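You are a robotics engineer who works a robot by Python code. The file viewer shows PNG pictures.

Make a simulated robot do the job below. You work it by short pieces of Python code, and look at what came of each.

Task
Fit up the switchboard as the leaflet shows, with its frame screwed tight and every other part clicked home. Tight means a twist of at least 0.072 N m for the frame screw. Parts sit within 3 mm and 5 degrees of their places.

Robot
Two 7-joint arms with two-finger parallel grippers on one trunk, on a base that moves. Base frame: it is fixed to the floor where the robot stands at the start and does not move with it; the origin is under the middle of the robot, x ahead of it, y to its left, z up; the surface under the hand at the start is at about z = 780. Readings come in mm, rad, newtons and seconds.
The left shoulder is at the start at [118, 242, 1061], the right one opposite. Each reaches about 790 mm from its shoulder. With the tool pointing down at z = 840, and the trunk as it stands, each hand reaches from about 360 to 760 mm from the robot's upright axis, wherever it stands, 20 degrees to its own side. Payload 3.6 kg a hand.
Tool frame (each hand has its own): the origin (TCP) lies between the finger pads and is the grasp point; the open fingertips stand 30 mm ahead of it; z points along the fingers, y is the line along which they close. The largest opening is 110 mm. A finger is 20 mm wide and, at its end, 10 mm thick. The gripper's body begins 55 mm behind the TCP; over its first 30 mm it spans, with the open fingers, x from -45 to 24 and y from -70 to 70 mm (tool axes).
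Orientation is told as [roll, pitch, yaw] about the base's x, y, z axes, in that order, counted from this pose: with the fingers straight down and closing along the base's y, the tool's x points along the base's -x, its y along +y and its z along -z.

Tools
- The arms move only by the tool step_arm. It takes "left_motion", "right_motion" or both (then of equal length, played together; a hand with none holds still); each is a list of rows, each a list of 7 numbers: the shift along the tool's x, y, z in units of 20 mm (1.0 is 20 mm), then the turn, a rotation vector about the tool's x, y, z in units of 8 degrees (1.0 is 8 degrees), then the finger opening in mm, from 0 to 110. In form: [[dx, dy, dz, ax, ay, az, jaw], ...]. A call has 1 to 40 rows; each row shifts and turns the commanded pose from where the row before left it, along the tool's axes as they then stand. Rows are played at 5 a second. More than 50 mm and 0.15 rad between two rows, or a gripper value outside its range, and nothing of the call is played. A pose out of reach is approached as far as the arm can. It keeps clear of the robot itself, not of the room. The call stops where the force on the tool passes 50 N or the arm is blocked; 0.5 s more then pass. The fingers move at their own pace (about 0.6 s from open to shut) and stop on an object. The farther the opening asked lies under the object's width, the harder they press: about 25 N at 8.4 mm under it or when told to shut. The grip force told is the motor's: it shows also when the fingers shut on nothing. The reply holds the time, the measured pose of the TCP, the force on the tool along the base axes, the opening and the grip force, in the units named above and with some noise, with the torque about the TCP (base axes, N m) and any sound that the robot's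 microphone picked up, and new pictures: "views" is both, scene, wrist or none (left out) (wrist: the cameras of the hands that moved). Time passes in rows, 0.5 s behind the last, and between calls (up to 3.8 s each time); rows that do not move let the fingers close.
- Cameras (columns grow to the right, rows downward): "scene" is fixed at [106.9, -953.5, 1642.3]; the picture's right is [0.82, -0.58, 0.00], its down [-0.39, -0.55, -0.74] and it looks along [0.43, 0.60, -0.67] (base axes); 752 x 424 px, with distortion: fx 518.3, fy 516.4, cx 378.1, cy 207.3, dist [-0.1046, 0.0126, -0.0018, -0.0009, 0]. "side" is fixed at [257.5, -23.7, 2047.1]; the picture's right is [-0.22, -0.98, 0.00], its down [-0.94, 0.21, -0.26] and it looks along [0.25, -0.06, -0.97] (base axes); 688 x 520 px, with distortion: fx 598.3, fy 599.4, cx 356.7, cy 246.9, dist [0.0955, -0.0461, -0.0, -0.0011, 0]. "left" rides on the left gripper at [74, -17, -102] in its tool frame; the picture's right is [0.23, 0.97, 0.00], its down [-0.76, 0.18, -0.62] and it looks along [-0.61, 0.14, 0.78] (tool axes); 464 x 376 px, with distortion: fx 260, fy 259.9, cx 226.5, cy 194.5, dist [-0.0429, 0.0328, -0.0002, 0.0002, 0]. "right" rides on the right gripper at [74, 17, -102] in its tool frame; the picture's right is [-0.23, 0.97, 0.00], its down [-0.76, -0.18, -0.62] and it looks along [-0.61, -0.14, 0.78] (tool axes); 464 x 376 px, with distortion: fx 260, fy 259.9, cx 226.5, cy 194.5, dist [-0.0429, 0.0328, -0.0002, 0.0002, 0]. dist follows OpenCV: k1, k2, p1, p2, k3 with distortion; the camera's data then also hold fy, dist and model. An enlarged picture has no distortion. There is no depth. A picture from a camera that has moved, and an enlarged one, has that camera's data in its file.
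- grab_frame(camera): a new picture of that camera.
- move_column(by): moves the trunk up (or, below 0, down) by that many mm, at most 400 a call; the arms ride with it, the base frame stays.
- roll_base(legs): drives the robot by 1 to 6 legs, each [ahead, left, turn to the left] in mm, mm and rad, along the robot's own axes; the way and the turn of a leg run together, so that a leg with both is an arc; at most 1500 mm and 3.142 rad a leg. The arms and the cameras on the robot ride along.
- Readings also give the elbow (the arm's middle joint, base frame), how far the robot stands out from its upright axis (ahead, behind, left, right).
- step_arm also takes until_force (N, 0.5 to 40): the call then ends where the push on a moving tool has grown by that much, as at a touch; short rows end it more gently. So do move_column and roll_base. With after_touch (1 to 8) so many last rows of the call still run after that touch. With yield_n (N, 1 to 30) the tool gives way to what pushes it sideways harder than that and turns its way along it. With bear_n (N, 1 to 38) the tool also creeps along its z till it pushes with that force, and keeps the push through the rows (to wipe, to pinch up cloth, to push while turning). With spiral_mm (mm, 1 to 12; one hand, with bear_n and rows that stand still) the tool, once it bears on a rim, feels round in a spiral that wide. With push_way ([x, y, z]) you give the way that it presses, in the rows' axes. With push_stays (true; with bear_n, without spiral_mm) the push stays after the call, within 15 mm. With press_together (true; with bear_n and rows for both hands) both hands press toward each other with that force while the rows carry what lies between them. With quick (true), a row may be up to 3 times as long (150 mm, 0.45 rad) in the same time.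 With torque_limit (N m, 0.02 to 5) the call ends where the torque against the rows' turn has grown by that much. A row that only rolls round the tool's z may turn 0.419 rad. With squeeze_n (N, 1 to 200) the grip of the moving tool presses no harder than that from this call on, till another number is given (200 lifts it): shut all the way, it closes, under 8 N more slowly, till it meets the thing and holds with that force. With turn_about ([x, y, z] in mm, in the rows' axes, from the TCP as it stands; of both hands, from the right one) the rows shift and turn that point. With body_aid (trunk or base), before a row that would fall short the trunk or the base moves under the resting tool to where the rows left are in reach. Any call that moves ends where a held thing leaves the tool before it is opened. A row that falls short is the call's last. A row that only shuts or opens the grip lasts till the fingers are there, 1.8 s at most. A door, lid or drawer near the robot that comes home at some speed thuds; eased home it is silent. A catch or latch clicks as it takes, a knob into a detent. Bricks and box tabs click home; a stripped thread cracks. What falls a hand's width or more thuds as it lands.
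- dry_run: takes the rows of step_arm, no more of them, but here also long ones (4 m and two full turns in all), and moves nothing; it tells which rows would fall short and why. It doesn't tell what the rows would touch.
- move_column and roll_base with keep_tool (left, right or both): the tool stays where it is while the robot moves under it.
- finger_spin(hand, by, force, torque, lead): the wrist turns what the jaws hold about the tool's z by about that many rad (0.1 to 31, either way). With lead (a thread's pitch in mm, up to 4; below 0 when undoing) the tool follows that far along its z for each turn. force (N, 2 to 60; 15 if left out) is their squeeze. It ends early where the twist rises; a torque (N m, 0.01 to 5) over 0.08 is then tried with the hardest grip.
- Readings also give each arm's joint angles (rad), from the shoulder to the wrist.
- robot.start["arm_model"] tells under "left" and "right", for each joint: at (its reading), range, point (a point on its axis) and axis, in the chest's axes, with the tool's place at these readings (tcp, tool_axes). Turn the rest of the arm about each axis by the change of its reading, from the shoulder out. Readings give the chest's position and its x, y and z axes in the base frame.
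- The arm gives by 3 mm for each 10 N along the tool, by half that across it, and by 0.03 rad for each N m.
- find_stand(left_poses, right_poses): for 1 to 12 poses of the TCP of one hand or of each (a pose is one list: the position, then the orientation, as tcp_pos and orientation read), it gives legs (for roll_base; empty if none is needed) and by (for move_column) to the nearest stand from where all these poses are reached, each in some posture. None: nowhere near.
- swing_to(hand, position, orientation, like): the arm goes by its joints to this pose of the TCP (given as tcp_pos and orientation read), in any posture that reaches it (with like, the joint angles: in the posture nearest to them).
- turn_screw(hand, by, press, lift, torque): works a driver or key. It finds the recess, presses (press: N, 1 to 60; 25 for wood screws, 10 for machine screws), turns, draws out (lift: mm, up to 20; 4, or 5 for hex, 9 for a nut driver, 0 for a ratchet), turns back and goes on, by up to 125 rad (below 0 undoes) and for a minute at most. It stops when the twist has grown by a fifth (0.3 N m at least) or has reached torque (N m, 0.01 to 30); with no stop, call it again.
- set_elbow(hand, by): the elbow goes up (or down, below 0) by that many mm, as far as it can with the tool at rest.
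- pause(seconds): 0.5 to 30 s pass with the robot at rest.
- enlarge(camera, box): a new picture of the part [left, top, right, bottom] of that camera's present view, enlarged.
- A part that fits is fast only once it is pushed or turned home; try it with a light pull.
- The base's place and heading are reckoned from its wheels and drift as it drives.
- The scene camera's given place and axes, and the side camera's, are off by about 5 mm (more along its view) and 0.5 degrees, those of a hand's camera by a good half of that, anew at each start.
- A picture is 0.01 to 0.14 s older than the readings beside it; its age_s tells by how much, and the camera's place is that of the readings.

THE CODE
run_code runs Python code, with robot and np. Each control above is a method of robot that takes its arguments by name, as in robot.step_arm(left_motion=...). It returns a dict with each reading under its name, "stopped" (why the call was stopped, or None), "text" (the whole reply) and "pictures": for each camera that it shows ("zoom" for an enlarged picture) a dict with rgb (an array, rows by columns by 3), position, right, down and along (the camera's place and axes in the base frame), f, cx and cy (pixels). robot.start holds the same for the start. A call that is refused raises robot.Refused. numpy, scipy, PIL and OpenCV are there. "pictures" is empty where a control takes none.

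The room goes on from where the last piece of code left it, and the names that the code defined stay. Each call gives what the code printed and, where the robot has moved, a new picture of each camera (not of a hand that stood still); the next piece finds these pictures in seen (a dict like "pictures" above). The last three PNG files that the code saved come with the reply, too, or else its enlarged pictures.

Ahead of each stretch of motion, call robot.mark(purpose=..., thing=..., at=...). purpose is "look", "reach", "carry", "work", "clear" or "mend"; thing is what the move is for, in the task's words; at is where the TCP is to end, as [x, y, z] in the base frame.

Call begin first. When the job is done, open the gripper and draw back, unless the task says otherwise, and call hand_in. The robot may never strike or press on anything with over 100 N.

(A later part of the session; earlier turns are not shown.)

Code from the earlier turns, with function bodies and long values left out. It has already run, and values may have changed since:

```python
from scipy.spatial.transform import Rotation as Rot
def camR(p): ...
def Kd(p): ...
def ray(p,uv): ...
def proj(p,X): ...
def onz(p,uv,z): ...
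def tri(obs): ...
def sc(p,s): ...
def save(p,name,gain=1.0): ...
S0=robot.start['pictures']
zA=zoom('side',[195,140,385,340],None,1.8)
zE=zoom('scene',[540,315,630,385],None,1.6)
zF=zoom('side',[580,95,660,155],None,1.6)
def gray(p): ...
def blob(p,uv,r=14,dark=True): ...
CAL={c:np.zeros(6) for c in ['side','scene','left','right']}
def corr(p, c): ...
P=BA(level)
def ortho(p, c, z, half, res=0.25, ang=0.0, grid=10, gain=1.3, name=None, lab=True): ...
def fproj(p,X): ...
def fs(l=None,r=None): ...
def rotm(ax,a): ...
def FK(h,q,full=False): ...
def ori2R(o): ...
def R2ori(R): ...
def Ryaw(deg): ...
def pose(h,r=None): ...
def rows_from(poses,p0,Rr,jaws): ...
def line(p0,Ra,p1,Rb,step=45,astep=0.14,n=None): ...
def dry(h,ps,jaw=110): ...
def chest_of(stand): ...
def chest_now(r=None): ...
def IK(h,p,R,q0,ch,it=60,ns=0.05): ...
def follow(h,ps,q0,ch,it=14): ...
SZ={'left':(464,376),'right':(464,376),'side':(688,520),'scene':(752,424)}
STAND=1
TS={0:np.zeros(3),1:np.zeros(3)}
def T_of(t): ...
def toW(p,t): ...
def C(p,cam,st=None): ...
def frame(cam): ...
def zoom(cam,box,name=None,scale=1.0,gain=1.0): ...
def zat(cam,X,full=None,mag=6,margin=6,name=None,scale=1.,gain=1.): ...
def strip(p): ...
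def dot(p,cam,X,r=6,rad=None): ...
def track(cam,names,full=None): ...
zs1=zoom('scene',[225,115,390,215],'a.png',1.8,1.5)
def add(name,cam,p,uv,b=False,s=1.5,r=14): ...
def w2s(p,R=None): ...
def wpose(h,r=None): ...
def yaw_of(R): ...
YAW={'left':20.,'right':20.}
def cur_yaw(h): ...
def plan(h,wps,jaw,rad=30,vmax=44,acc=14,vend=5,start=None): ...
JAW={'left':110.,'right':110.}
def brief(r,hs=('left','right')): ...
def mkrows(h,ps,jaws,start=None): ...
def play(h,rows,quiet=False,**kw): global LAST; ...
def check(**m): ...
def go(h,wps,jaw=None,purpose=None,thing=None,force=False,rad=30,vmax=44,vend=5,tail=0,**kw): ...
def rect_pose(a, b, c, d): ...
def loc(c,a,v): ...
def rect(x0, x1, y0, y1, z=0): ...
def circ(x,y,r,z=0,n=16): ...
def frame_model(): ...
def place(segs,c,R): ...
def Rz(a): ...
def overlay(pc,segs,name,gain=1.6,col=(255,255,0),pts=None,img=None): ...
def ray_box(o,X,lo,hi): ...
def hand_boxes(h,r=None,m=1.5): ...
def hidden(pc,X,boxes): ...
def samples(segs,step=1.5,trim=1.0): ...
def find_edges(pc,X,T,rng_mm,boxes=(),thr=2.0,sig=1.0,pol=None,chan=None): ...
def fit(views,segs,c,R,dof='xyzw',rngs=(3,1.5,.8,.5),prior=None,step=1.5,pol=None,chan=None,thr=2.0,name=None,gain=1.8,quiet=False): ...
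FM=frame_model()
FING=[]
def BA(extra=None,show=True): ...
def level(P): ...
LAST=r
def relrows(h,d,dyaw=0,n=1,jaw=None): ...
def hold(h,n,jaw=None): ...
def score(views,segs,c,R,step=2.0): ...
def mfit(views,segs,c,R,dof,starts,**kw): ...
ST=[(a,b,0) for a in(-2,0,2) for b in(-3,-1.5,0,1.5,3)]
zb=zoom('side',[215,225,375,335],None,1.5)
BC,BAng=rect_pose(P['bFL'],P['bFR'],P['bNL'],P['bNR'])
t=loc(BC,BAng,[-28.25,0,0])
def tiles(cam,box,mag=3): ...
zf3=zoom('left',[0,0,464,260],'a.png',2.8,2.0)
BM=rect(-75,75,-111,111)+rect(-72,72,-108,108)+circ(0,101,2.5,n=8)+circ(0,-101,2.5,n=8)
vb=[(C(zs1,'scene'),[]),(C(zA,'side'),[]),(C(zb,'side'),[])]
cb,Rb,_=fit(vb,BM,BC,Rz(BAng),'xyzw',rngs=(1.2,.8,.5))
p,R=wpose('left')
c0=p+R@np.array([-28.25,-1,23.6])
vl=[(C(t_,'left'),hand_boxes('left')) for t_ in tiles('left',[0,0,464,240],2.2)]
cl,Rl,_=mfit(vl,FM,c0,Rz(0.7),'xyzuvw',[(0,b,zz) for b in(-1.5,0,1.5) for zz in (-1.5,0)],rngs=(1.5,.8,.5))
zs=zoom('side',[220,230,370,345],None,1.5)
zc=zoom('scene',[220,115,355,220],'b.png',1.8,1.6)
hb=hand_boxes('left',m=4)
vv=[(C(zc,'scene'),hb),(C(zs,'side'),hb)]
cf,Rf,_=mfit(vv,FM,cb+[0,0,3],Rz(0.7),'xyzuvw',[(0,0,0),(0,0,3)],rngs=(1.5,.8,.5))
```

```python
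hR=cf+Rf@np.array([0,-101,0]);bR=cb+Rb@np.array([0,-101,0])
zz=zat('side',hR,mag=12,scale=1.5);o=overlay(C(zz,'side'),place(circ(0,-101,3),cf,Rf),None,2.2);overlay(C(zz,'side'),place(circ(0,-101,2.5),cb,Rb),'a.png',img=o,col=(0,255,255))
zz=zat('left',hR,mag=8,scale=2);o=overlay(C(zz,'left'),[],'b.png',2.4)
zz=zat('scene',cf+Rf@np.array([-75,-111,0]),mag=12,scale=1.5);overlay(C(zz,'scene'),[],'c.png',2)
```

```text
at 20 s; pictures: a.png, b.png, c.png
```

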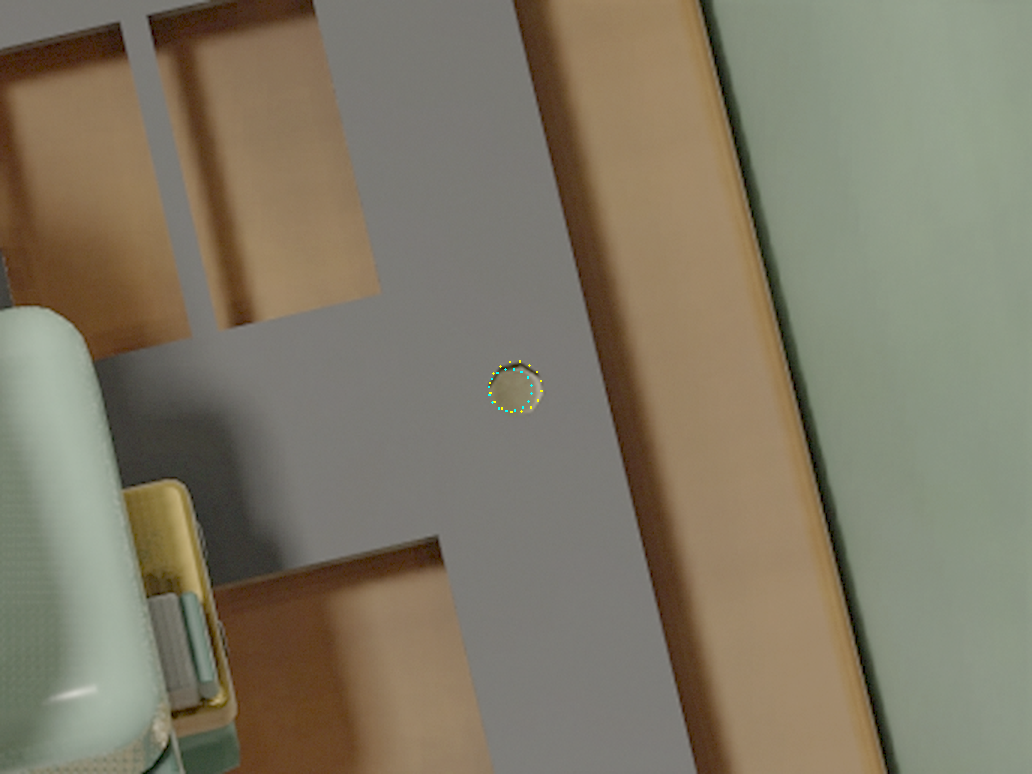

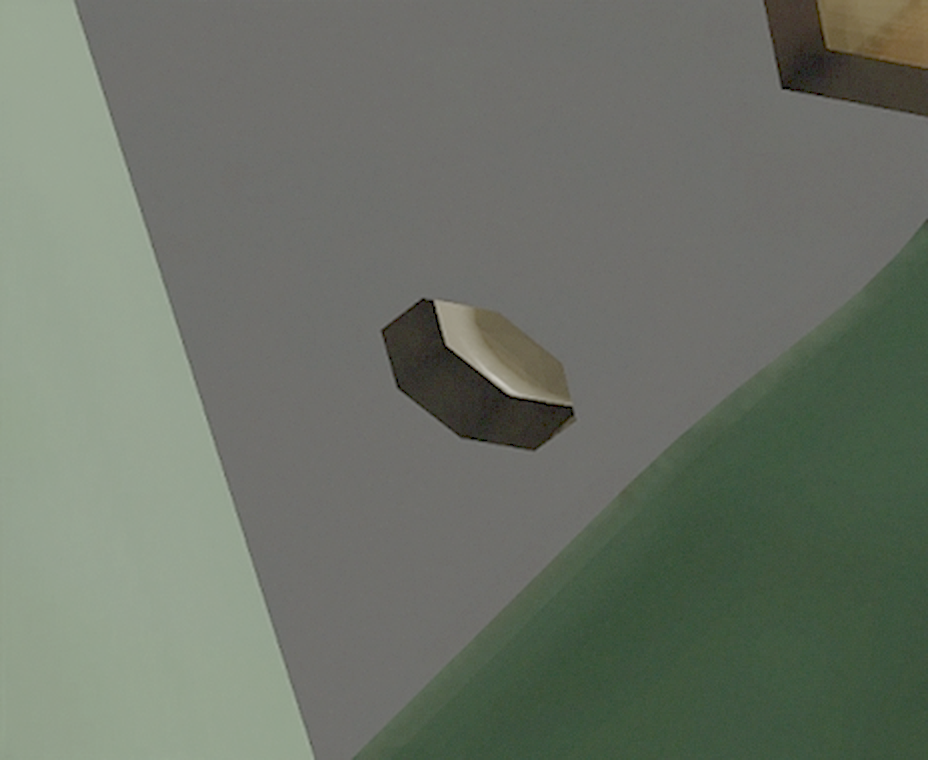

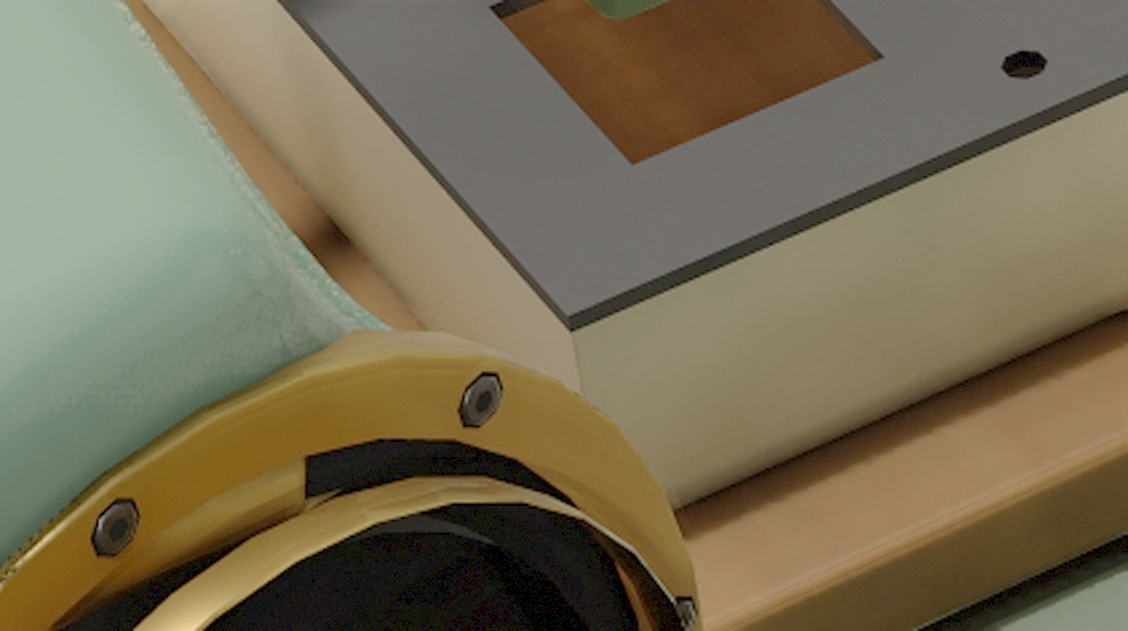

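```python
sd=C(S0['side'],'side');sn=C(S0['scene'],'scene')
for n,a,b in [('SB bottomR',(486,130),(495,249)),('SB topR',(493,0),(561,133)),('SB topL',(279,38),(434,57)),('SB bottomL',(304,164),(385,158)),('BP bottomL',(496,124),(501,256)),('dowel1',(565,129),(521,276)),('dowel2',(592,124),(545,296)),('stud',(570,190),(457,290)),('stud',(648,175),(521,352))]:
    print(n,tri([(sd,a),(sn,b)]))
e=C(zE,'scene');f_=C(zF,'side')
print('hole1',tri([(e,(476,277)),(f_,(454,415))]),'hole2',tri([(e,(636,412)),(f_,(681,363))]))
print(P['scr1'],P['scr2'],'mm/px',np.linalg.norm(P['scr1']-e['position'])/e['f'],((P['scr1']-f_['position'])@f_['along'])/f_['f'])
def go2(spec,purpose=None,thing=None,main=None,run=True,**kw):
    global LAST
    rows={};ye={};end={}
    for h,(wps,jaw,opt) in spec.items():
        opt=dict(opt);pre=opt.pop('pre',[]);wait=opt.pop('wait',0);j0=JAW[h]
        if pre: JAW[h]=pre[-1][6]
        ps,jaws,ye[h]=plan(h,wps,jaw,**opt);JAW[h]=j0;rows[h]=hold(h,wait)+pre+mkrows(h,ps,jaws);end[h]=ps[-1]
    n=max(map(len,rows.values()))
    for h in rows: rows[h]+=hold(h,n-len(rows[h]),rows[h][-1][6])
    ok=check(**rows);print('rows',n,ok)
    if not ok or not run: return
    main=main or list(spec)[0]
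    if purpose: robot.mark(purpose=purpose,thing=thing,at=[float(x) for x in w2s(end[main][0])])
    LAST=robot.step_arm(**{h+'_motion':r for h,r in rows.items()},**kw)
    for h in rows:
        JAW[h]=rows[h][-1][6]
        if ye[h] is not None: YAW[h]=ye[h]
        print(h,'miss',(wpose(h)[0]-end[h][0]).round(2))
    brief(LAST,list(rows))
s1=P['scr1'];p,R=wpose('left')
specR=([([690,-600,975],-80),([s1[0],s1[1],915],-95),([s1[0],s1[1],858],-95)],26,dict(rad=40))
specL=([(p+[0,0,50],None),([370,215,1000],10)],104,dict(rad=30,pre=hold('left',1,104)))
go2({'right':specR,'left':specL},run=False)
```

```text
SB bottomR (array([ 788.64, -453.8 ,  788.07]), [np.float64(3.522579282361897), np.float64(3.522579282362116)])
SB topR (array([ 934.36, -449.55, 1046.  ]), [np.float64(1.3602349894415557), np.float64(1.3602349894416406)])
SB topL (array([ 943.3 ,  -33.28, 1046.22]), [np.float64(0.08833574213483393), np.float64(0.08833574213480538)])
SB bottomL (array([795.78, -28.87, 785.07]), [np.float64(0.8683405292980583), np.float64(0.8683405292978486)])
BP bottomL (array([ 792.02, -477.22,  787.31]), [np.float64(2.5234110900666344), np.float64(2.5234110900664897)])
dowel1 (array([ 713.73, -585.45,  873.87]), [np.float64(0.23772320141098927), np.float64(0.2377232014111808)])
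dowel2 (array([ 714.18, -645.78,  871.56]), [np.float64(1.7449025882497111), np.float64(1.7449025882493898)])
stud (array([ 576.81, -546.91,  891.62]), [np.float64(1.4310401355248186), np.float64(1.4310401355248816)])
stud (array([ 573.95, -709.42,  891.13]), [np.float64(2.640740047056113), np.float64(2.640740047056263)])
hole1 (array([ 728.94, -728.45,  795.08]), [np.float64(0.25017989854906103), np.float64(0.25017989854897615)]) hole2 (array([ 729.78, -768.4 ,  795.04]), [np.float64(0.34551840817051593), np.float64(0.3455184081705329)])
[ 729.14 -728.33  808.05] [ 729.94 -768.24  808.02] mm/px 0.2325005205735578 0.16392038908747156
rows 20 True
at 20 s; pictures: scene, side
```

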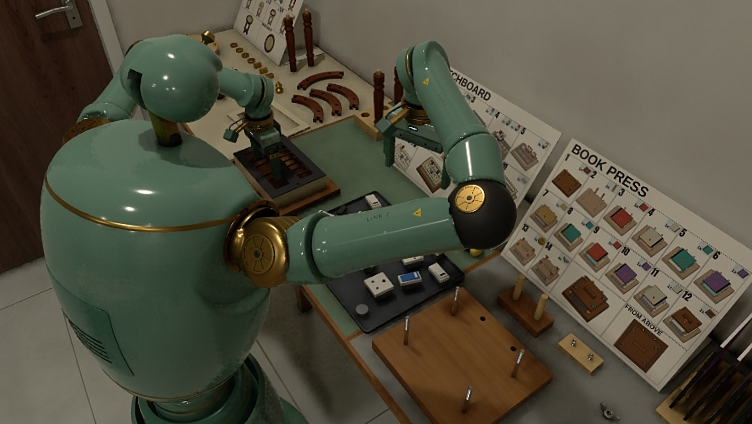

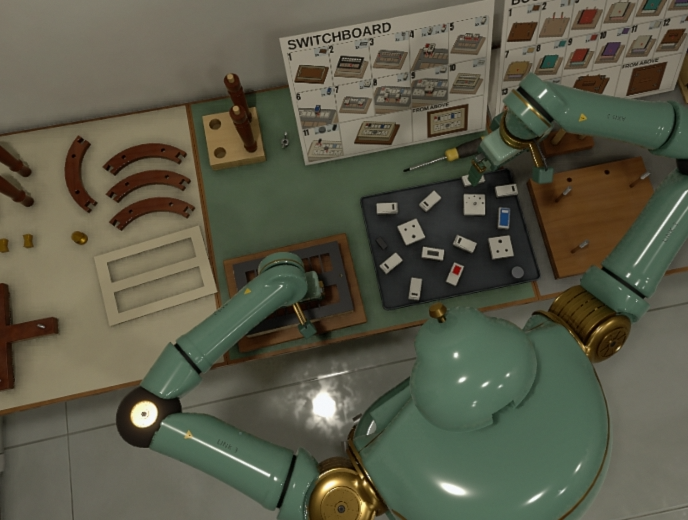

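```python
specL=([(p+[0,0,50],None),([370,215,1000],10)],104,dict(rad=30,pre=relrows('left',[.4,.7,0])+hold('left',1,104)))
go2({'left':specL},'clear','frame')
go2({'right':specR},'reach','frame screw')
zr=zat('right',P['scr1'],mag=4,name='a.png',scale=2.4,gain=1.4)
zs=zoom('side',[220,230,370,345],None,1.5);zc=zoom('scene',[220,115,355,220],'b.png',1.8,1.6)
vv=[(C(zc,'scene'),[]),(C(zs,'side'),[])]
cf,Rf,_=fit(vv,FM,cb+[0,0,3],Rz(0.7),'xyzuvw',rngs=(1.2,.8,.5))
```

```text
rows 11 True
left miss [ 2.42 -0.95  0.9 ]
left W [ 372.42  214.05 1000.9 ] ori [ 0.34 -0.06 10.01] F [-0.7, -1.0, -0.1]  T [-0.01, 0.02, 0.03] w 104.2 g 0.0 q [ 2.48  1.3  -1.8   2.19  2.72 -2.23  1.52]
t 22.3 stopped None ["left joints allow a turn about the tool's z of: [4.712, -1.571]"] chest [198.4, -202.2, 1066.0]
rows 20 True
right miss [-1.88 -0.54  0.9 ]
right W [ 727.26 -728.87  858.9 ] ori [  0.     0.06 -94.84] F [-0.4, -0.2, -0.5]  T [-0.02, 0.03, 0.04] w 25.8 g 0.1 q [ 2.27  1.57 -2.04  1.23 -2.13  1.84 -2.05]
t 26.9 stopped None ["right joints allow a turn about the tool's z of: [5.061, -0.873]"] chest [196.9, -201.9, 1068.5]
fit [513.71  47.85 843.39] rot [-0.08  0.04  0.65] s 1.0 n 2975 med 0.078 inl 0.87
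at 27 s; pictures: scene, right, left, side, a.png, b.png
```

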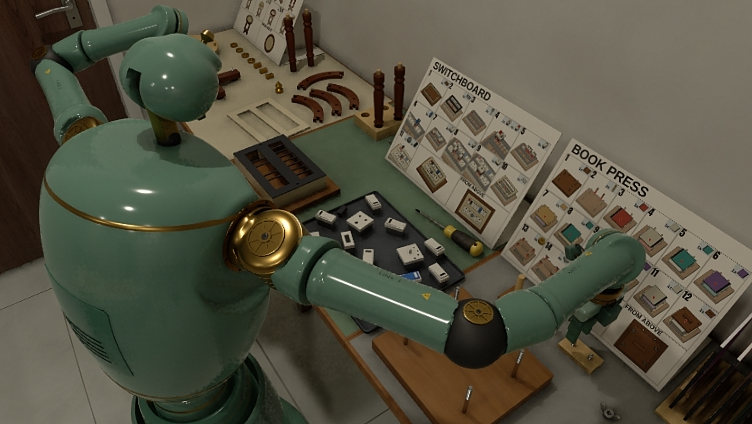

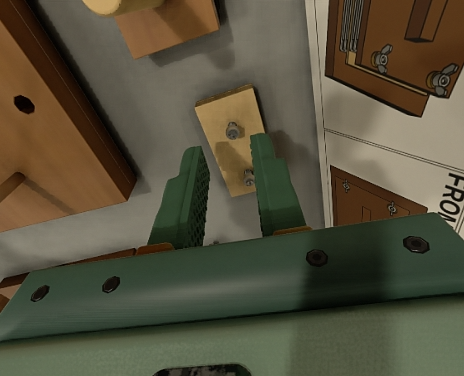

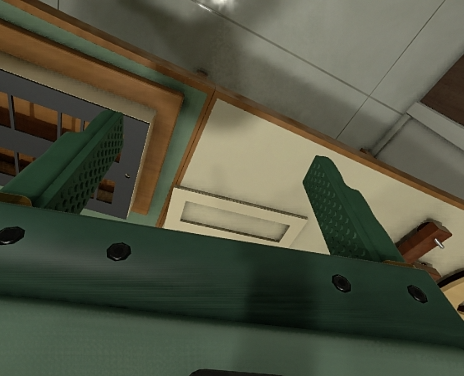

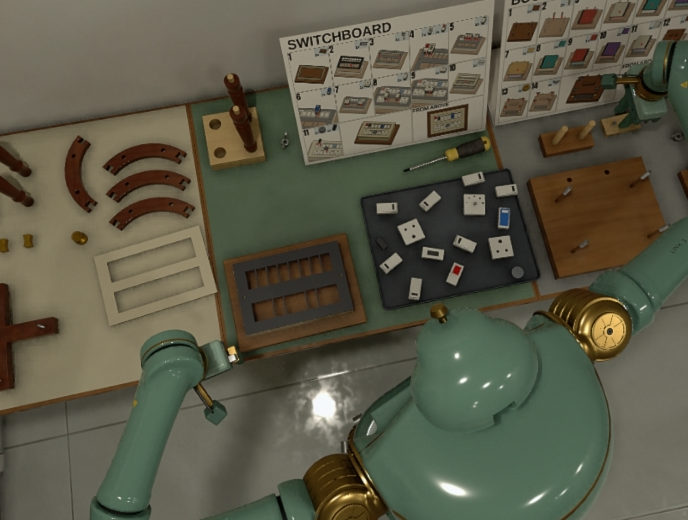

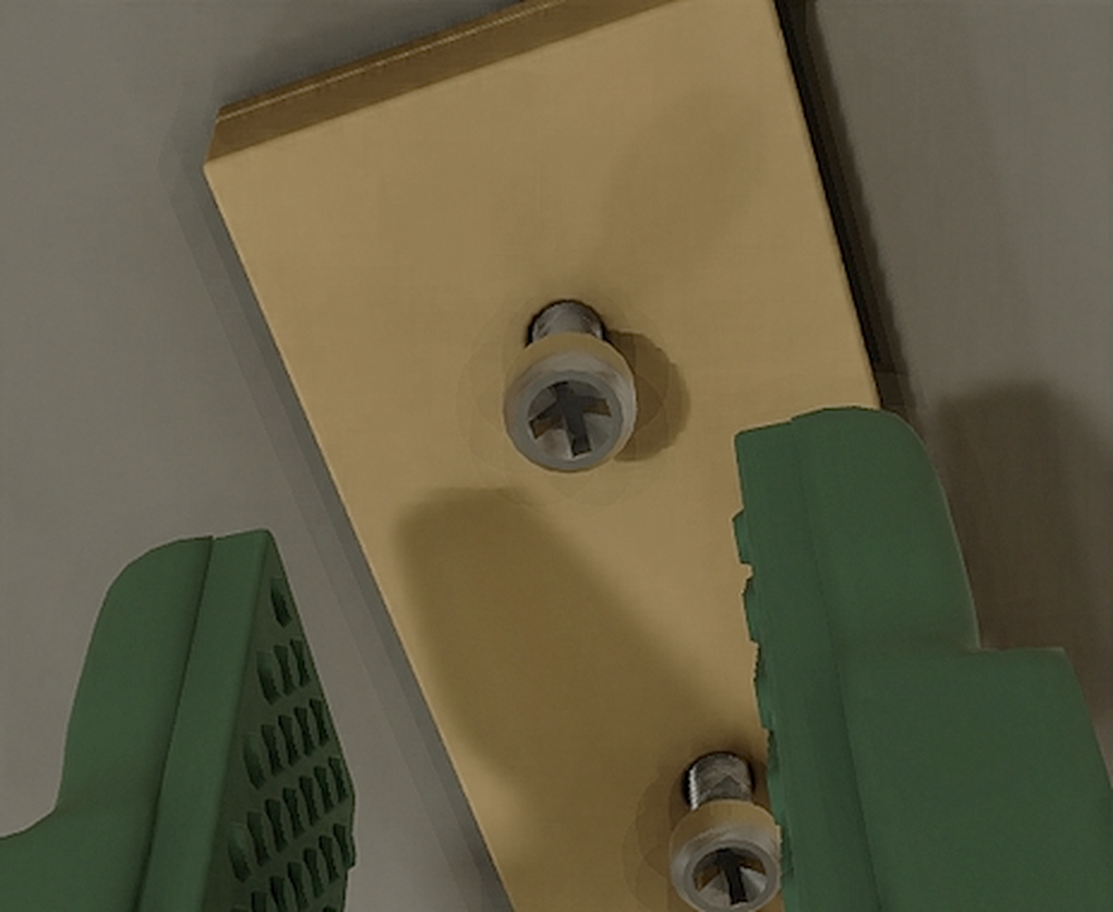

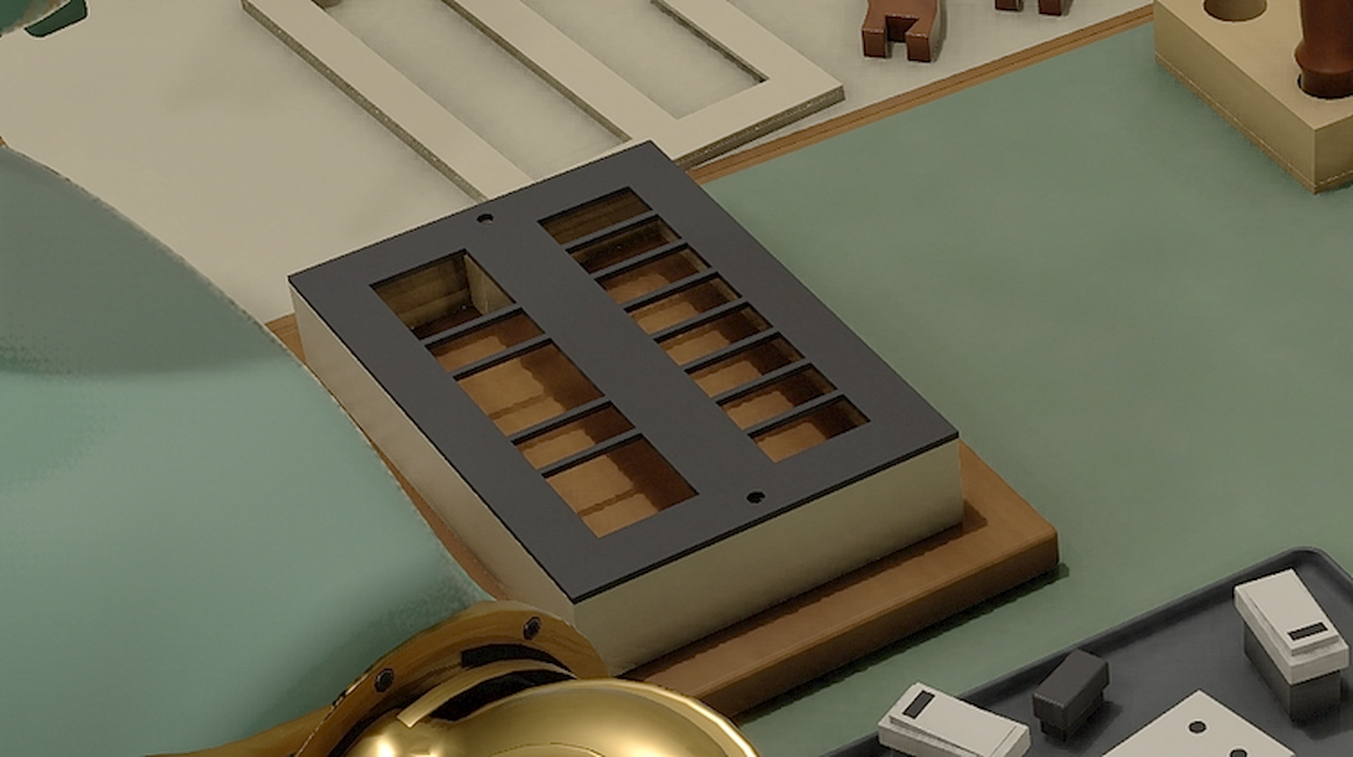

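```python
zr2=zoom('right',[180,70,290,205],'a.png',2.6,1.4)
overlay(C(zr2,'right'),[(P['blk1'],P['blk3']),(P['blk3'],P['blk2']),(P['blk2'],P['blk4']),(P['blk4'],P['blk1'])]+circ(P['scr1'][0],P['scr1'][1],3.8,P['scr1'][2])+circ(P['scr2'][0],P['scr2'][1],3.8,P['scr2'][2]),'a.png')
zoom('scene',[555,300,625,380],'b.png',1.6,1.5)
```

```text
at 27 s; pictures: a.png, b.png
```

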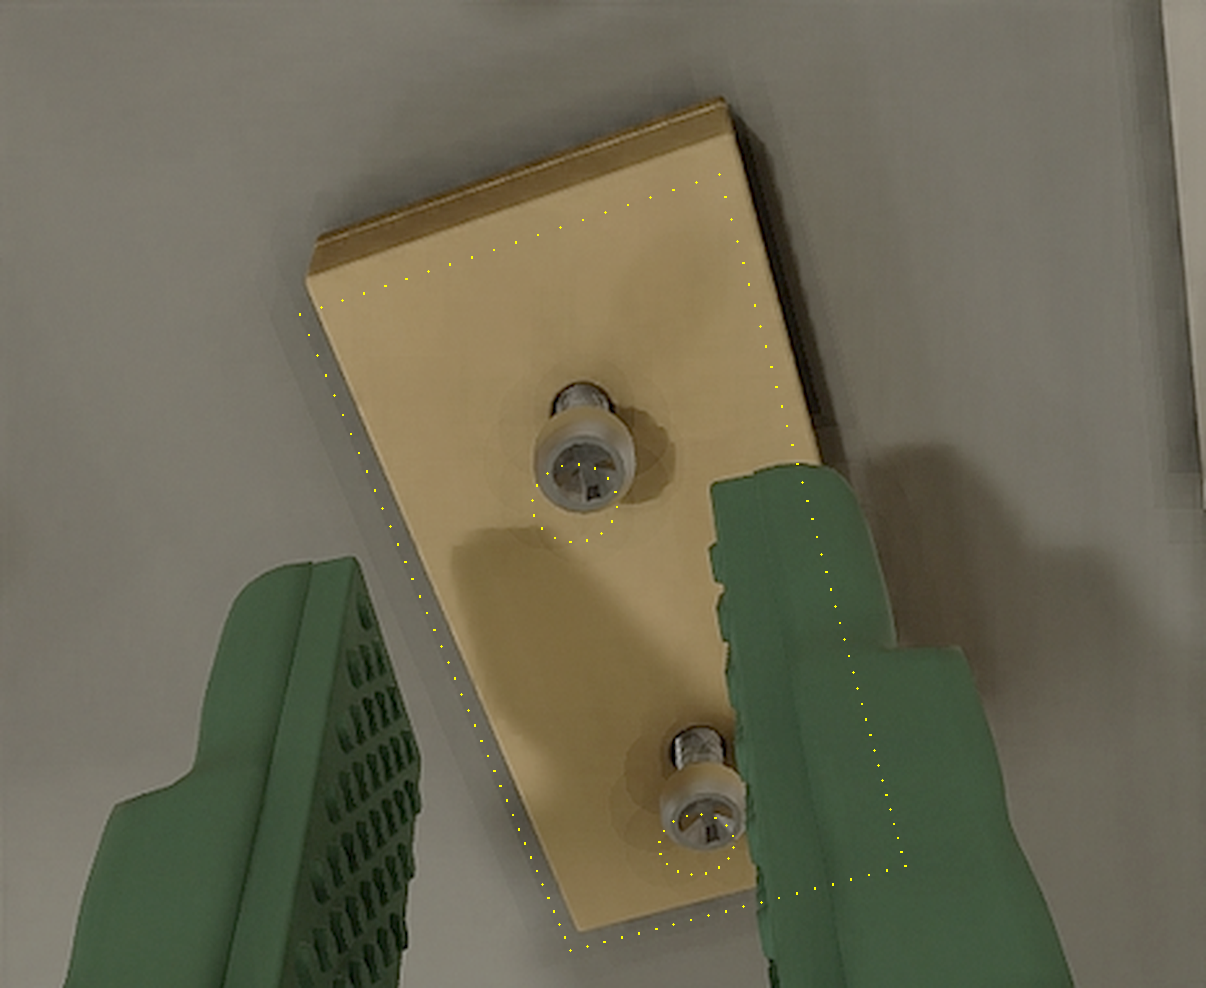

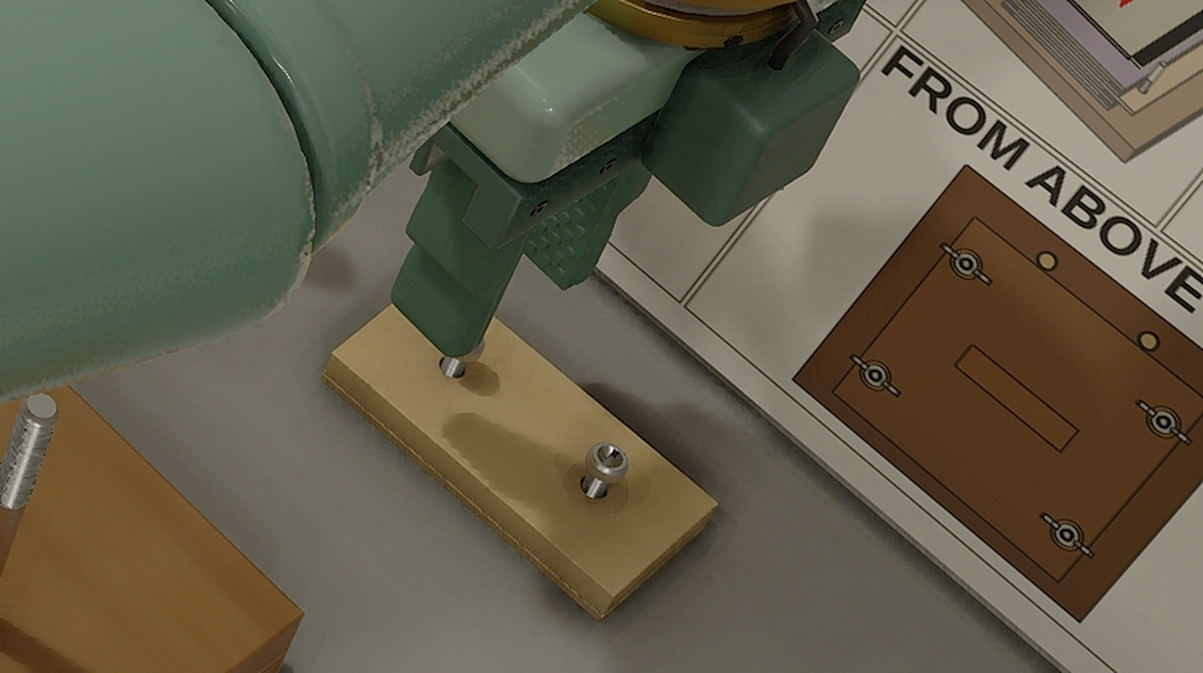

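```python
for n,uv in [('blk1',(733,134)),('blk3',(307,278)),('blk2',(579,932)),('scr1',(585,474)),('scr2',(706,820))]: add(n,'right',zr2,uv,s=2 if n[0]=='b' else 4)
def addfing(h,zz,sg,near,far):
    p,R=pose(h);q=strip(zz);q['position']=R.T@(zz['position']-p)
    for k in('right','down','along'):q[k]=R.T@zz[k]
    FING.append((h,q,sg,np.array([near,far],float),LAST[h+'_grip_width']/2));print(q['position'])
addfing('right',zr2,-1,(356,557),(421,773))
BA(level)
for n in ['scr1','scr2','blk1','blk3','blk2','bossR','bossL']:print(n,P[n])
pc=C(zr2,'right');p,R=wpose('right')
# fingertips and the screw in the tool's own frame
def intool(h,pc,uv,zt):
    p,R=wpose(h);o=R.T@(pc['position']-p);v=ray(pc,uv)@R;return o+v*((zt-o[2])/v[:,2])[:,None]
print('tips',intool('right',pc,[(356,557),(421,773),(711,484)],30))
BLK=rect(-20,20,-40,40);cbk=(P['blk1']+P['blk2'])/2
ck,Rk,_=fit([(pc,hand_boxes('right'))],BLK,cbk,Rz(1.2),'xyzw',rngs=(1.5,.8,.4))
print('screw by block',R.T@(ck+Rk@np.array([0,20,13])-p),R.T@(onz(pc,[(585,474)],ck[2]+13)[0]-p),R.T@(P['scr1']-p))
```

```text
[  74.7    17.63 -104.03]
rms 0.41544016978931486 [('bNR', 'side', array([-0.4, -3.4]))]
{'side': array([-0.3 ,  0.48, -0.28,  0.33,  4.71,  0.48]), 'scene': array([-0.15, -3.15,  6.47,  2.12,  6.75,  2.54]), 'left': array([ 1.72,  0.85,  6.61,  0.49,  3.78, -2.39]), 'right': array([-1.64, -1.25,  2.96, -0.7 ,  1.79, -8.27])} {0: array([0., 0., 0.]), 1: array([ 1.78, -3.6 , -2.24])}
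per-view [[ 0.27  0.08 -0.46 -0.26  0.69 -0.43]
 [-0.36 -0.01  0.06  0.01 -1.08 -0.07]
 [ 0.18 -0.34  0.38  0.38 -0.05  0.09]
 [ 0.27 -0.14 -0.26  0.19  0.91 -0.01]
 [-0.17  0.42  0.23 -0.27  0.11 -0.65]
 [ 0.03  0.13  0.12 -0.13  0.03  0.  ]] finger [ 0.9  -0.14 -0.66] [-0.01 -0.47  0.72 -0.95  0.    0.34 -0.18  0.88 -0.43  0.02  0.13  0.33 -0.08 -0.15 -0.09  0.65]
scr1 [ 730.43 -727.86  806.19]
scr2 [ 731.25 -767.65  806.  ]
blk1 [ 749.78 -708.12  792.4 ]
blk3 [ 710.38 -708.73  792.39]
blk2 [ 711.81 -788.18  792.44]
bossR [516.48 -52.4  837.94]
bossL [513.98 149.07 837.94]
tips [[  9.65 -13.79  30.  ]
 [-10.93 -14.1   30.  ]
 [  9.7   13.98  30.  ]]
fit [ 730.71 -748.2   791.76] rot [0.   0.   1.14] s 1.0 n 109 med 0.011 inl 1.0
screw by block [ 1.4   2.92 54.14] [ 1.19  2.88 54.14] [ 1.75  3.   52.72]
at 27 s; pictures: none, as the robot has not moved
```

```python
def trows(h,parts,jaw=None):
    jaw=JAW[h] if jaw is None else jaw
    return [[float(d[0]/20),float(d[1]/20),float(d[2]/20)]+[float(a/8) for a in (d[3:6] if len(d)>3 else (0,0,0))]+[float(jaw)] for d in parts]
robot.mark(purpose='reach',thing='frame screw',at=[float(v) for v in w2s([730.5,-728,828])])
r=play('right',trows('right',[(.7,1.5,6),(.7,1.4,9),(0,0,8),(0,0,5),(0,0,3)])+hold('right',1),until_force=4)
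zr2=zoom('right',[180,115,280,196],'a.png',2.4,1.4)
```

```text
right W [ 731.99 -726.92  827.4 ] ori [ -0.     0.06 -94.84] F [0.3, -0.2, -0.4]  T [0.0, 0.01, -0.03] w 25.8 g 0.0 q [ 2.18  1.54 -2.08  1.21 -2.01  1.69 -1.98]
t 28.7 stopped None ["right joints allow a turn about the tool's z of: [4.887, -0.873]"] chest [196.9, -201.9, 1068.5]
at 29 s; pictures: scene, right, side, a.png
```

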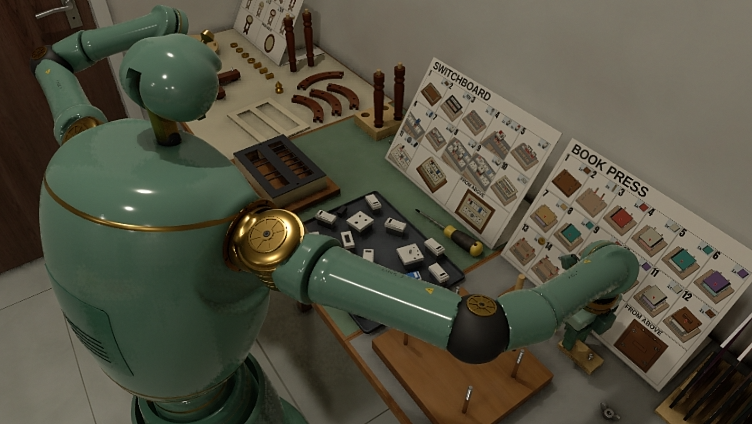

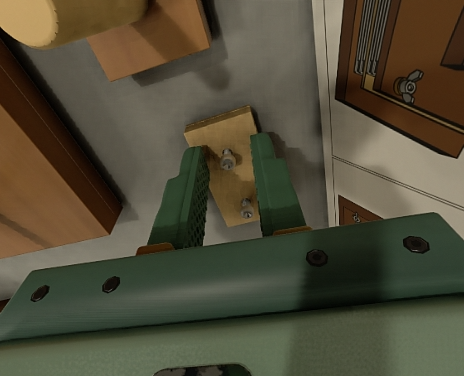

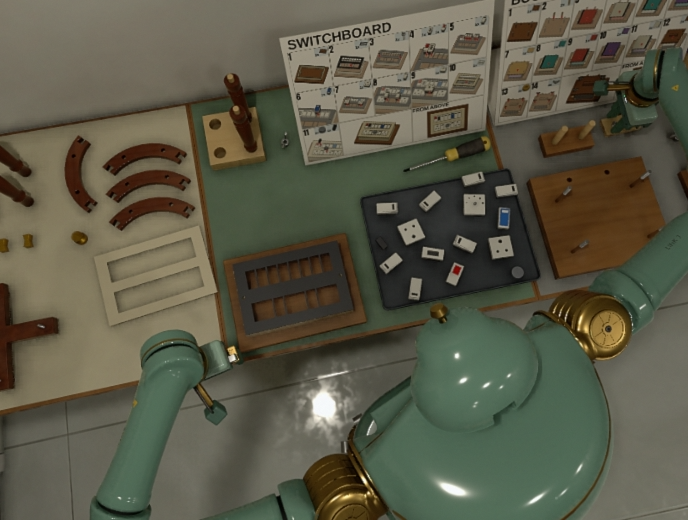

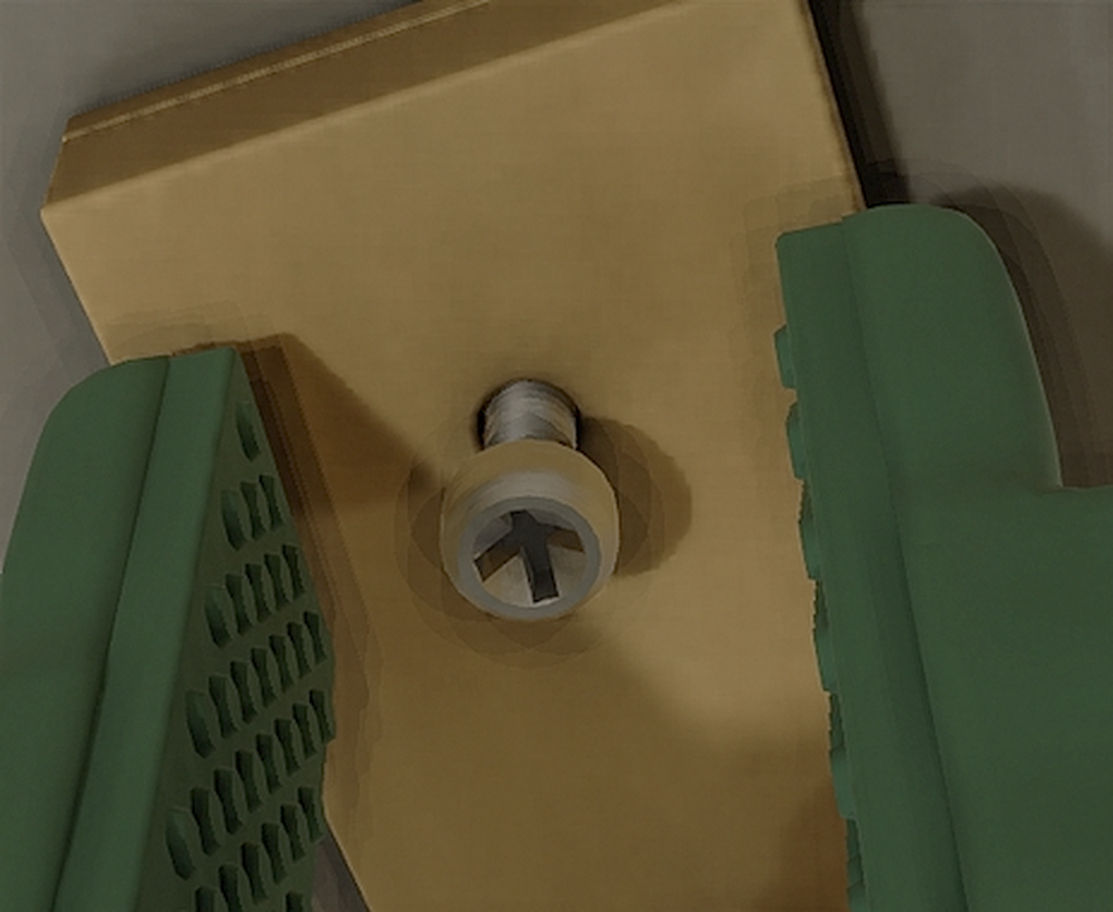

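```python
pc=C(zr2,'right');p,R=wpose('right')
ck,Rk,_=fit([(C(zoom('right',[170,90,290,240]),'right'),hand_boxes('right'))],BLK,ck,Rz(1.14),'xyzw',rngs=(1.5,.8,.4))
print('screw by block',R.T@(ck+Rk@np.array([0,20,13.4])-p),R.T@(onz(pc,[(529,557)],ck[2]+13.4)[0]-p),'hole',R.T@(onz(pc,[(529,426)],ck[2])[0]-p))
print('tips',intool('right',pc,[(236,348),(779,235)],29.4))
print('head dia',np.linalg.norm(np.diff(onz(pc,[(441,520),(619,520)],ck[2]+11),axis=0)),'shank',np.linalg.norm(np.diff(onz(pc,[(483,432),(576,432)],ck[2]+2),axis=0)))
CMD={h:pose(h) for h in('left','right')}   # in the stand's own frame
def integrate(h,rows):
    p,R=CMD[h]
    for r in rows: p=p+R@np.array(r[:3])*20;R=R@Rot.from_rotvec(np.radians(8*np.array(r[3:6]))).as_matrix()
    CMD[h]=(p,R)
def wcmd(h):
    p,R=CMD[h];Rz_,d=T_of(TS[STAND]);return Rz_@p+d,Rz_@R
def step(rows,quiet=False,sync=False,**kw):
    global LAST
    LAST=robot.step_arm(**{h+'_motion':r for h,r in rows.items()},**kw)
    for h,r in rows.items():
        JAW[h]=r[-1][6];integrate(h,r)
        if LAST['stopped'] or sync or any(k in kw for k in('bear_n','yield_n','spiral_mm')): CMD[h]=pose(h)
        YAW[h]=YAW[h]
        if not quiet: print(h,'lag',(pose(h)[0]-CMD[h][0]).round(2),np.degrees(Rot.from_matrix(pose(h)[1]@CMD[h][1].T).as_rotvec()).round(2))
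    if not quiet: brief(LAST,list(rows))
    return LAST
def play(h,rows,quiet=False,**kw):
    while rows:
        part,rows=rows[:40],rows[40:]
        r=step({h:part},quiet or bool(rows),**kw)
        if r['stopped']: break
    return r
def mkrows(h,ps,jaws,start=None):
    p,R=start or wcmd(h);return rows_from(ps,p,R,jaws)
def go(h,wps,jaw=None,purpose=None,thing=None,force=False,rad=30,vmax=44,vend=5,tail=1,pre=None,**kw):
    jaw=JAW[h] if jaw is None else jaw;j0=JAW[h]
    if pre: JAW[h]=pre[-1][6]
    ps,jaws,yend=plan(h,wps,jaw,rad=rad,vmax=vmax,vend=vend,start=wcmd(h));JAW[h]=j0;rows=(pre or [])+mkrows(h,ps,jaws)
    rows+=hold(h,tail,rows[-1][6])
    if not check(**{h:rows}) and not force: raise RuntimeError('dry run')
    if purpose: robot.mark(purpose=purpose,thing=thing,at=[float(x) for x in w2s(wps[-1][0])])
    print('rows',len(rows));r=play(h,rows,**kw)
    if yend is not None: YAW[h]=yend
    return r
import inspect
_plan=plan
def plan(h,wps,jaw,start=None,**kw):
    start=start or wcmd(h)
    # shift the yaw numbers into the branch of the start's yaw
    y0=yaw_of(start[1]);off=360*round((YAW[h]-y0)/360)
    w2=[(w[0],w[1]-off if (w[1] is not None and np.isscalar(w[1])) else w[1]) for w in wps]
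    ps,j,ye=_plan(h,w2,jaw,start=start,**kw)
    return ps,j,(None if ye is None else ye+off)
def go2(spec,purpose=None,thing=None,main=None,run=True,tail=1,**kw):
    rows={};ye={};end={}
    for h,(wps,jaw,opt) in spec.items():
        opt=dict(opt);pre=opt.pop('pre',[]);wait=opt.pop('wait',0);j0=JAW[h]
        if pre: JAW[h]=pre[-1][6]
        ps,jaws,ye[h]=plan(h,wps,jaw,**opt);JAW[h]=j0;rows[h]=hold(h,wait)+pre+mkrows(h,ps,jaws);end[h]=ps[-1]
    n=max(map(len,rows.values()))+tail
    for h in rows: rows[h]+=hold(h,n-len(rows[h]),rows[h][-1][6])
    ok=check(**rows);print('rows',n,ok)
    if not ok or not run: return ok
    main=main or list(spec)[0]
    if purpose: robot.mark(purpose=purpose,thing=thing,at=[float(x) for x in w2s(end[main][0])])
    for i in range(0,n,40):
        r=step({h:v[i:i+40] for h,v in rows.items()},**kw)
        if r['stopped']:break
    for h in rows:
        if ye[h] is not None: YAW[h]=ye[h]
    return ok
```

```text
fit [ 731.65 -749.06  791.88] rot [0.   0.   1.12] s 1.0 n 55 med 0.011 inl 1.0
screw by block [-2.22 -0.55 22.12] [-2.06 -0.71 22.12] hole [-2.18 -0.71 35.52]
tips [[  8.75 -13.4   29.4 ]
 [  8.84  14.28  29.4 ]]
head dia 8.996359823285156 shank 4.9286174823297255
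at 29 s; pictures: 151_zoom.png
```

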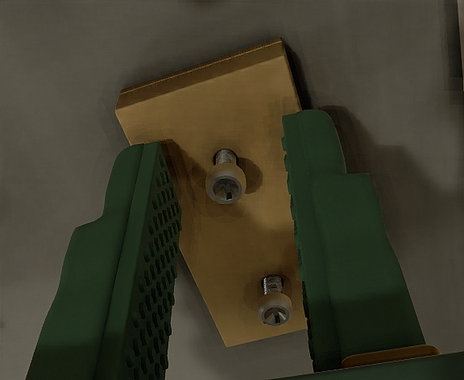

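```python
def mount(h,pic,r=None):
    p,R=pose(h,r);return R.T@(pic['position']-p),R.T@pic['along']*1000,R.T@pic['right']*1000
print('start',[mount(h,S0[h],robot.start) for h in('left','right')])
print('now',mount('right',zr2),zr2['position'],zr2['age_s'],mount('left',frame('left')),LAST['right_tcp_pos'])
for i in range(2):
    LAST=robot.pause(seconds=0.5);fr=frame('right');print(mount('right',fr),fr['position'],mount('left',frame('left')),LAST['right_tcp_pos'],LAST['right_orientation'],LAST['time_s'])
```

```text
start [(array([  72.52,  -15.92, -103.24]), array([-607.62,  141.41,  781.53]), array([226.63, 974.03,   0.  ])), (array([  73.21,   17.32, -103.59]), array([-604.96, -142.31,  783.45]), array([-228.33,  973.63,    0.55]))]
now (array([  73.29,   17.55, -104.13]), array([-606.37, -139.35,  782.79]), array([-227.1 ,  973.84,   -2.43])) [ 755.1 -651.3  931.6] 0.014 (array([  74.9 ,  -17.66, -103.4 ]), array([-606.25,  140.73,  782.71]), array([225.79, 974.2 ,  -0.11])) [731.6, -722.8, 827.4]
(array([  73.19,   17.56, -104.13]), array([-606.08, -139.47,  782.99]), array([-227.3 ,  973.85,   -2.43])) [ 755.5 -651.4  931.1] (array([  74.81,  -17.67, -103.4 ]), array([-606.13,  140.64,  782.81]), array([225.79, 974.2 ,  -0.21])) [732.0, -722.8, 826.9] [0.0, 0.001, -1.653] 29.2
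(array([  73.18,   17.46, -104.13]), array([-606.07, -139.37,  782.99]), array([-227.  ,  973.83,   -2.43])) [ 755.5 -651.3  931.1] (array([  74.81,  -17.67, -103.4 ]), array([-606.15,  140.74,  782.81]), array([225.79, 974.2 ,  -0.21])) [732.1, -722.7, 826.9] [0.0, 0.001, -1.653] 29.7
at 30 s; pictures: scene, side
```

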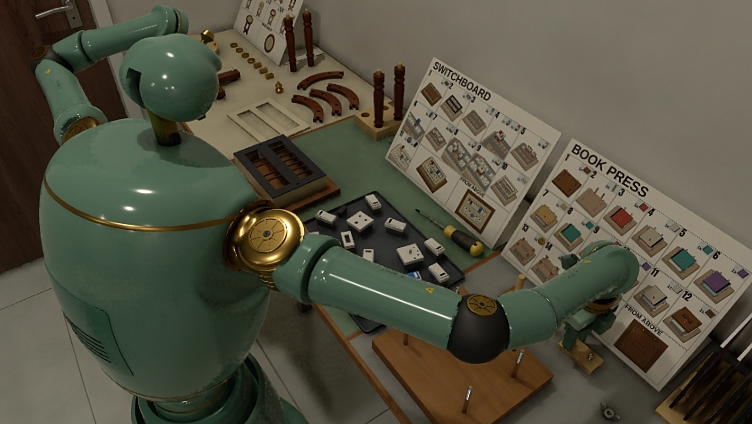

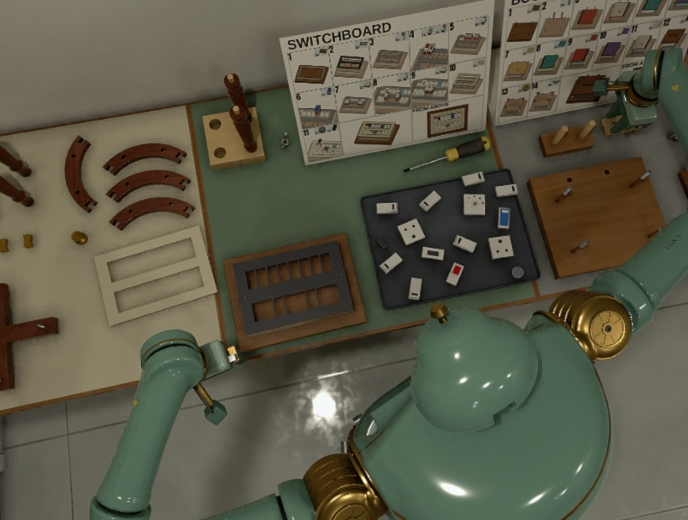

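```python
M0={}
for h,s in(('left',-1),('right',1)):
    al=np.array([-606.3,-141*s,782.7]);al/=np.linalg.norm(al);ri=np.array([-al[1],al[0],0])*-1;ri/=np.linalg.norm(ri)
    ri=ri if ri[1]>0 else -ri
    M0[h]=(np.array([74,17*s,-103.6]),np.array([ri,np.cross(al,ri),al]));print(M0[h])
for h,q,sg,uv,hw in FING: q['position']=M0[h][0].copy();q['right'],q['down'],q['along']=M0[h][1]
def fixpic(p,cam):
    p['stand']=STAND
    if cam in('left','right'):
        Rc=camR(p);U,_,Vt=np.linalg.svd(Rc);Rc=U@Vt;R1=Rc.T@M0[cam][1];p1=p['position']-R1@M0[cam][0]
        p2,R2=pose(cam)
        if np.linalg.norm(p1-p2)>4: print('picture and reading differ',p1-p2);p2,R2=p1,R1
        R=Rot.from_matrix(np.array([R1,R2])).mean().as_matrix();t=(p1+p2)/2
        p['tool']=(t,R);p['position']=t+R@M0[cam][0];p['right'],p['down'],p['along']=M0[cam][1]@R.T
    return p
def frame(cam): return fixpic(robot.grab_frame(camera=cam)['pictures'][cam],cam)
def zoom(cam,box,name=None,scale=1.0,gain=1.0):
    p=robot.enlarge(camera=cam,box=[float(b) for b in box])['pictures']['zoom']
    if scale!=1: p=sc(p,scale)
    p=fixpic(p,cam)
    if name: save(p,name,gain)
    return p
def wtool(pic):
    t,R=pic['tool'];Rz_,d=T_of(TS[pic['stand']]);return Rz_@t+d,Rz_@R
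def CT(pic,h):
    q=dict(pic);q['position']=M0[h][0];q['right'],q['down'],q['along']=M0[h][1];return corr(q,CAL[h])
def hand_boxes(h,pic=None,m=1.5,tool=False):
    p,R=(np.zeros(3),np.eye(3)) if tool else (wtool(pic) if pic else wpose(h));w=LAST[h+'_grip_width']/2
    B=[((-11-m,w-m*.3,-60),(11+m,w+11+m,30+m)),((-11-m,-w-11-m,-60),(11+m,-w+m*.3,30+m)),((-12-m,w,-60),(12+m,w+17+m,8+m)),((-12-m,-w-17-m,-60),(12+m,-w,8+m)),((-45,-75,-110),(24+m,75,-55+m))]
    return [(p,R,np.array(a,float),np.array(b,float)) for a,b in B]
BA(level)
zr2=zoom('right',[180,115,280,196],'a.png',2.4,1.4);pt=CT(zr2,'right')
print('mount',pt['position'],CT(frame('left'),'left')['position'])
print('tips',onz(pt,[(236,348),(779,235)],29.4))
zz=zoom('right',[170,90,290,240]);t,R=wtool(zz)
ck,Rk,_=fit([(C(zz,'right'),hand_boxes('right',zz))],BLK,ck,Rz(1.14),'xyzw',rngs=(1.5,.8,.4))
print('screw',R.T@(ck+Rk@np.array([0,20,13.4])-t))
```

```text
(array([  74. ,  -17. , -103.6]), array([[ 0.23,  0.97, -0.  ],
       [-0.76,  0.18, -0.62],
       [-0.61,  0.14,  0.78]]))
(array([  74. ,   17. , -103.6]), array([[-0.23,  0.97, -0.  ],
       [-0.76, -0.18, -0.62],
       [-0.61, -0.14,  0.78]]))
rms 0.4157702999084841 [('bNR', 'side', array([-0.4, -3.4]))]
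{'side': array([-1.14,  1.16, -1.4 ,  0.95,  4.88,  0.52]), 'scene': array([-0.57, -3.9 ,  5.46,  1.88,  7.05,  2.47]), 'left': array([ 2.45,  1.21,  6.61,  0.46,  3.59, -2.74]), 'right': array([-1.11, -1.33,  2.31, -1.51,  1.43, -8.2 ])} {0: array([0., 0., 0.]), 1: array([ 1.93, -3.65, -2.41])}
per-view [[ 0.29  0.08 -0.32 -0.17  0.72 -0.4 ]
 [-0.36 -0.05  0.01  0.07 -1.08  0.03]
 [ 0.16 -0.21  0.5   0.09 -0.04 -0.08]
 [ 0.25 -0.12 -0.36  0.17  0.79  0.01]
 [-0.13  0.39  0.22 -0.27  0.16 -0.57]
 [-0.06  0.14  0.16 -0.12 -0.07 -0.03]] finger [ 0.88 -0.16 -0.51] [ 0.03 -0.1   0.84 -0.74 -0.16  0.08 -0.17  0.58 -0.74  0.11 -0.25  0.47  0.19  0.15  0.11  0.93]
mount [  73.87   15.83 -100.97] [ 69.62 -13.46 -99.18]
tips [[  9.71 -13.7   29.4 ]
 [  9.85  13.99  29.4 ]]
fit [ 731.67 -748.79  791.56] rot [0.   0.   1.08] s 1.0 n 73 med 0.014 inl 0.92
screw [-1.61 -1.43 22.18]
at 30 s; pictures: a.png
```

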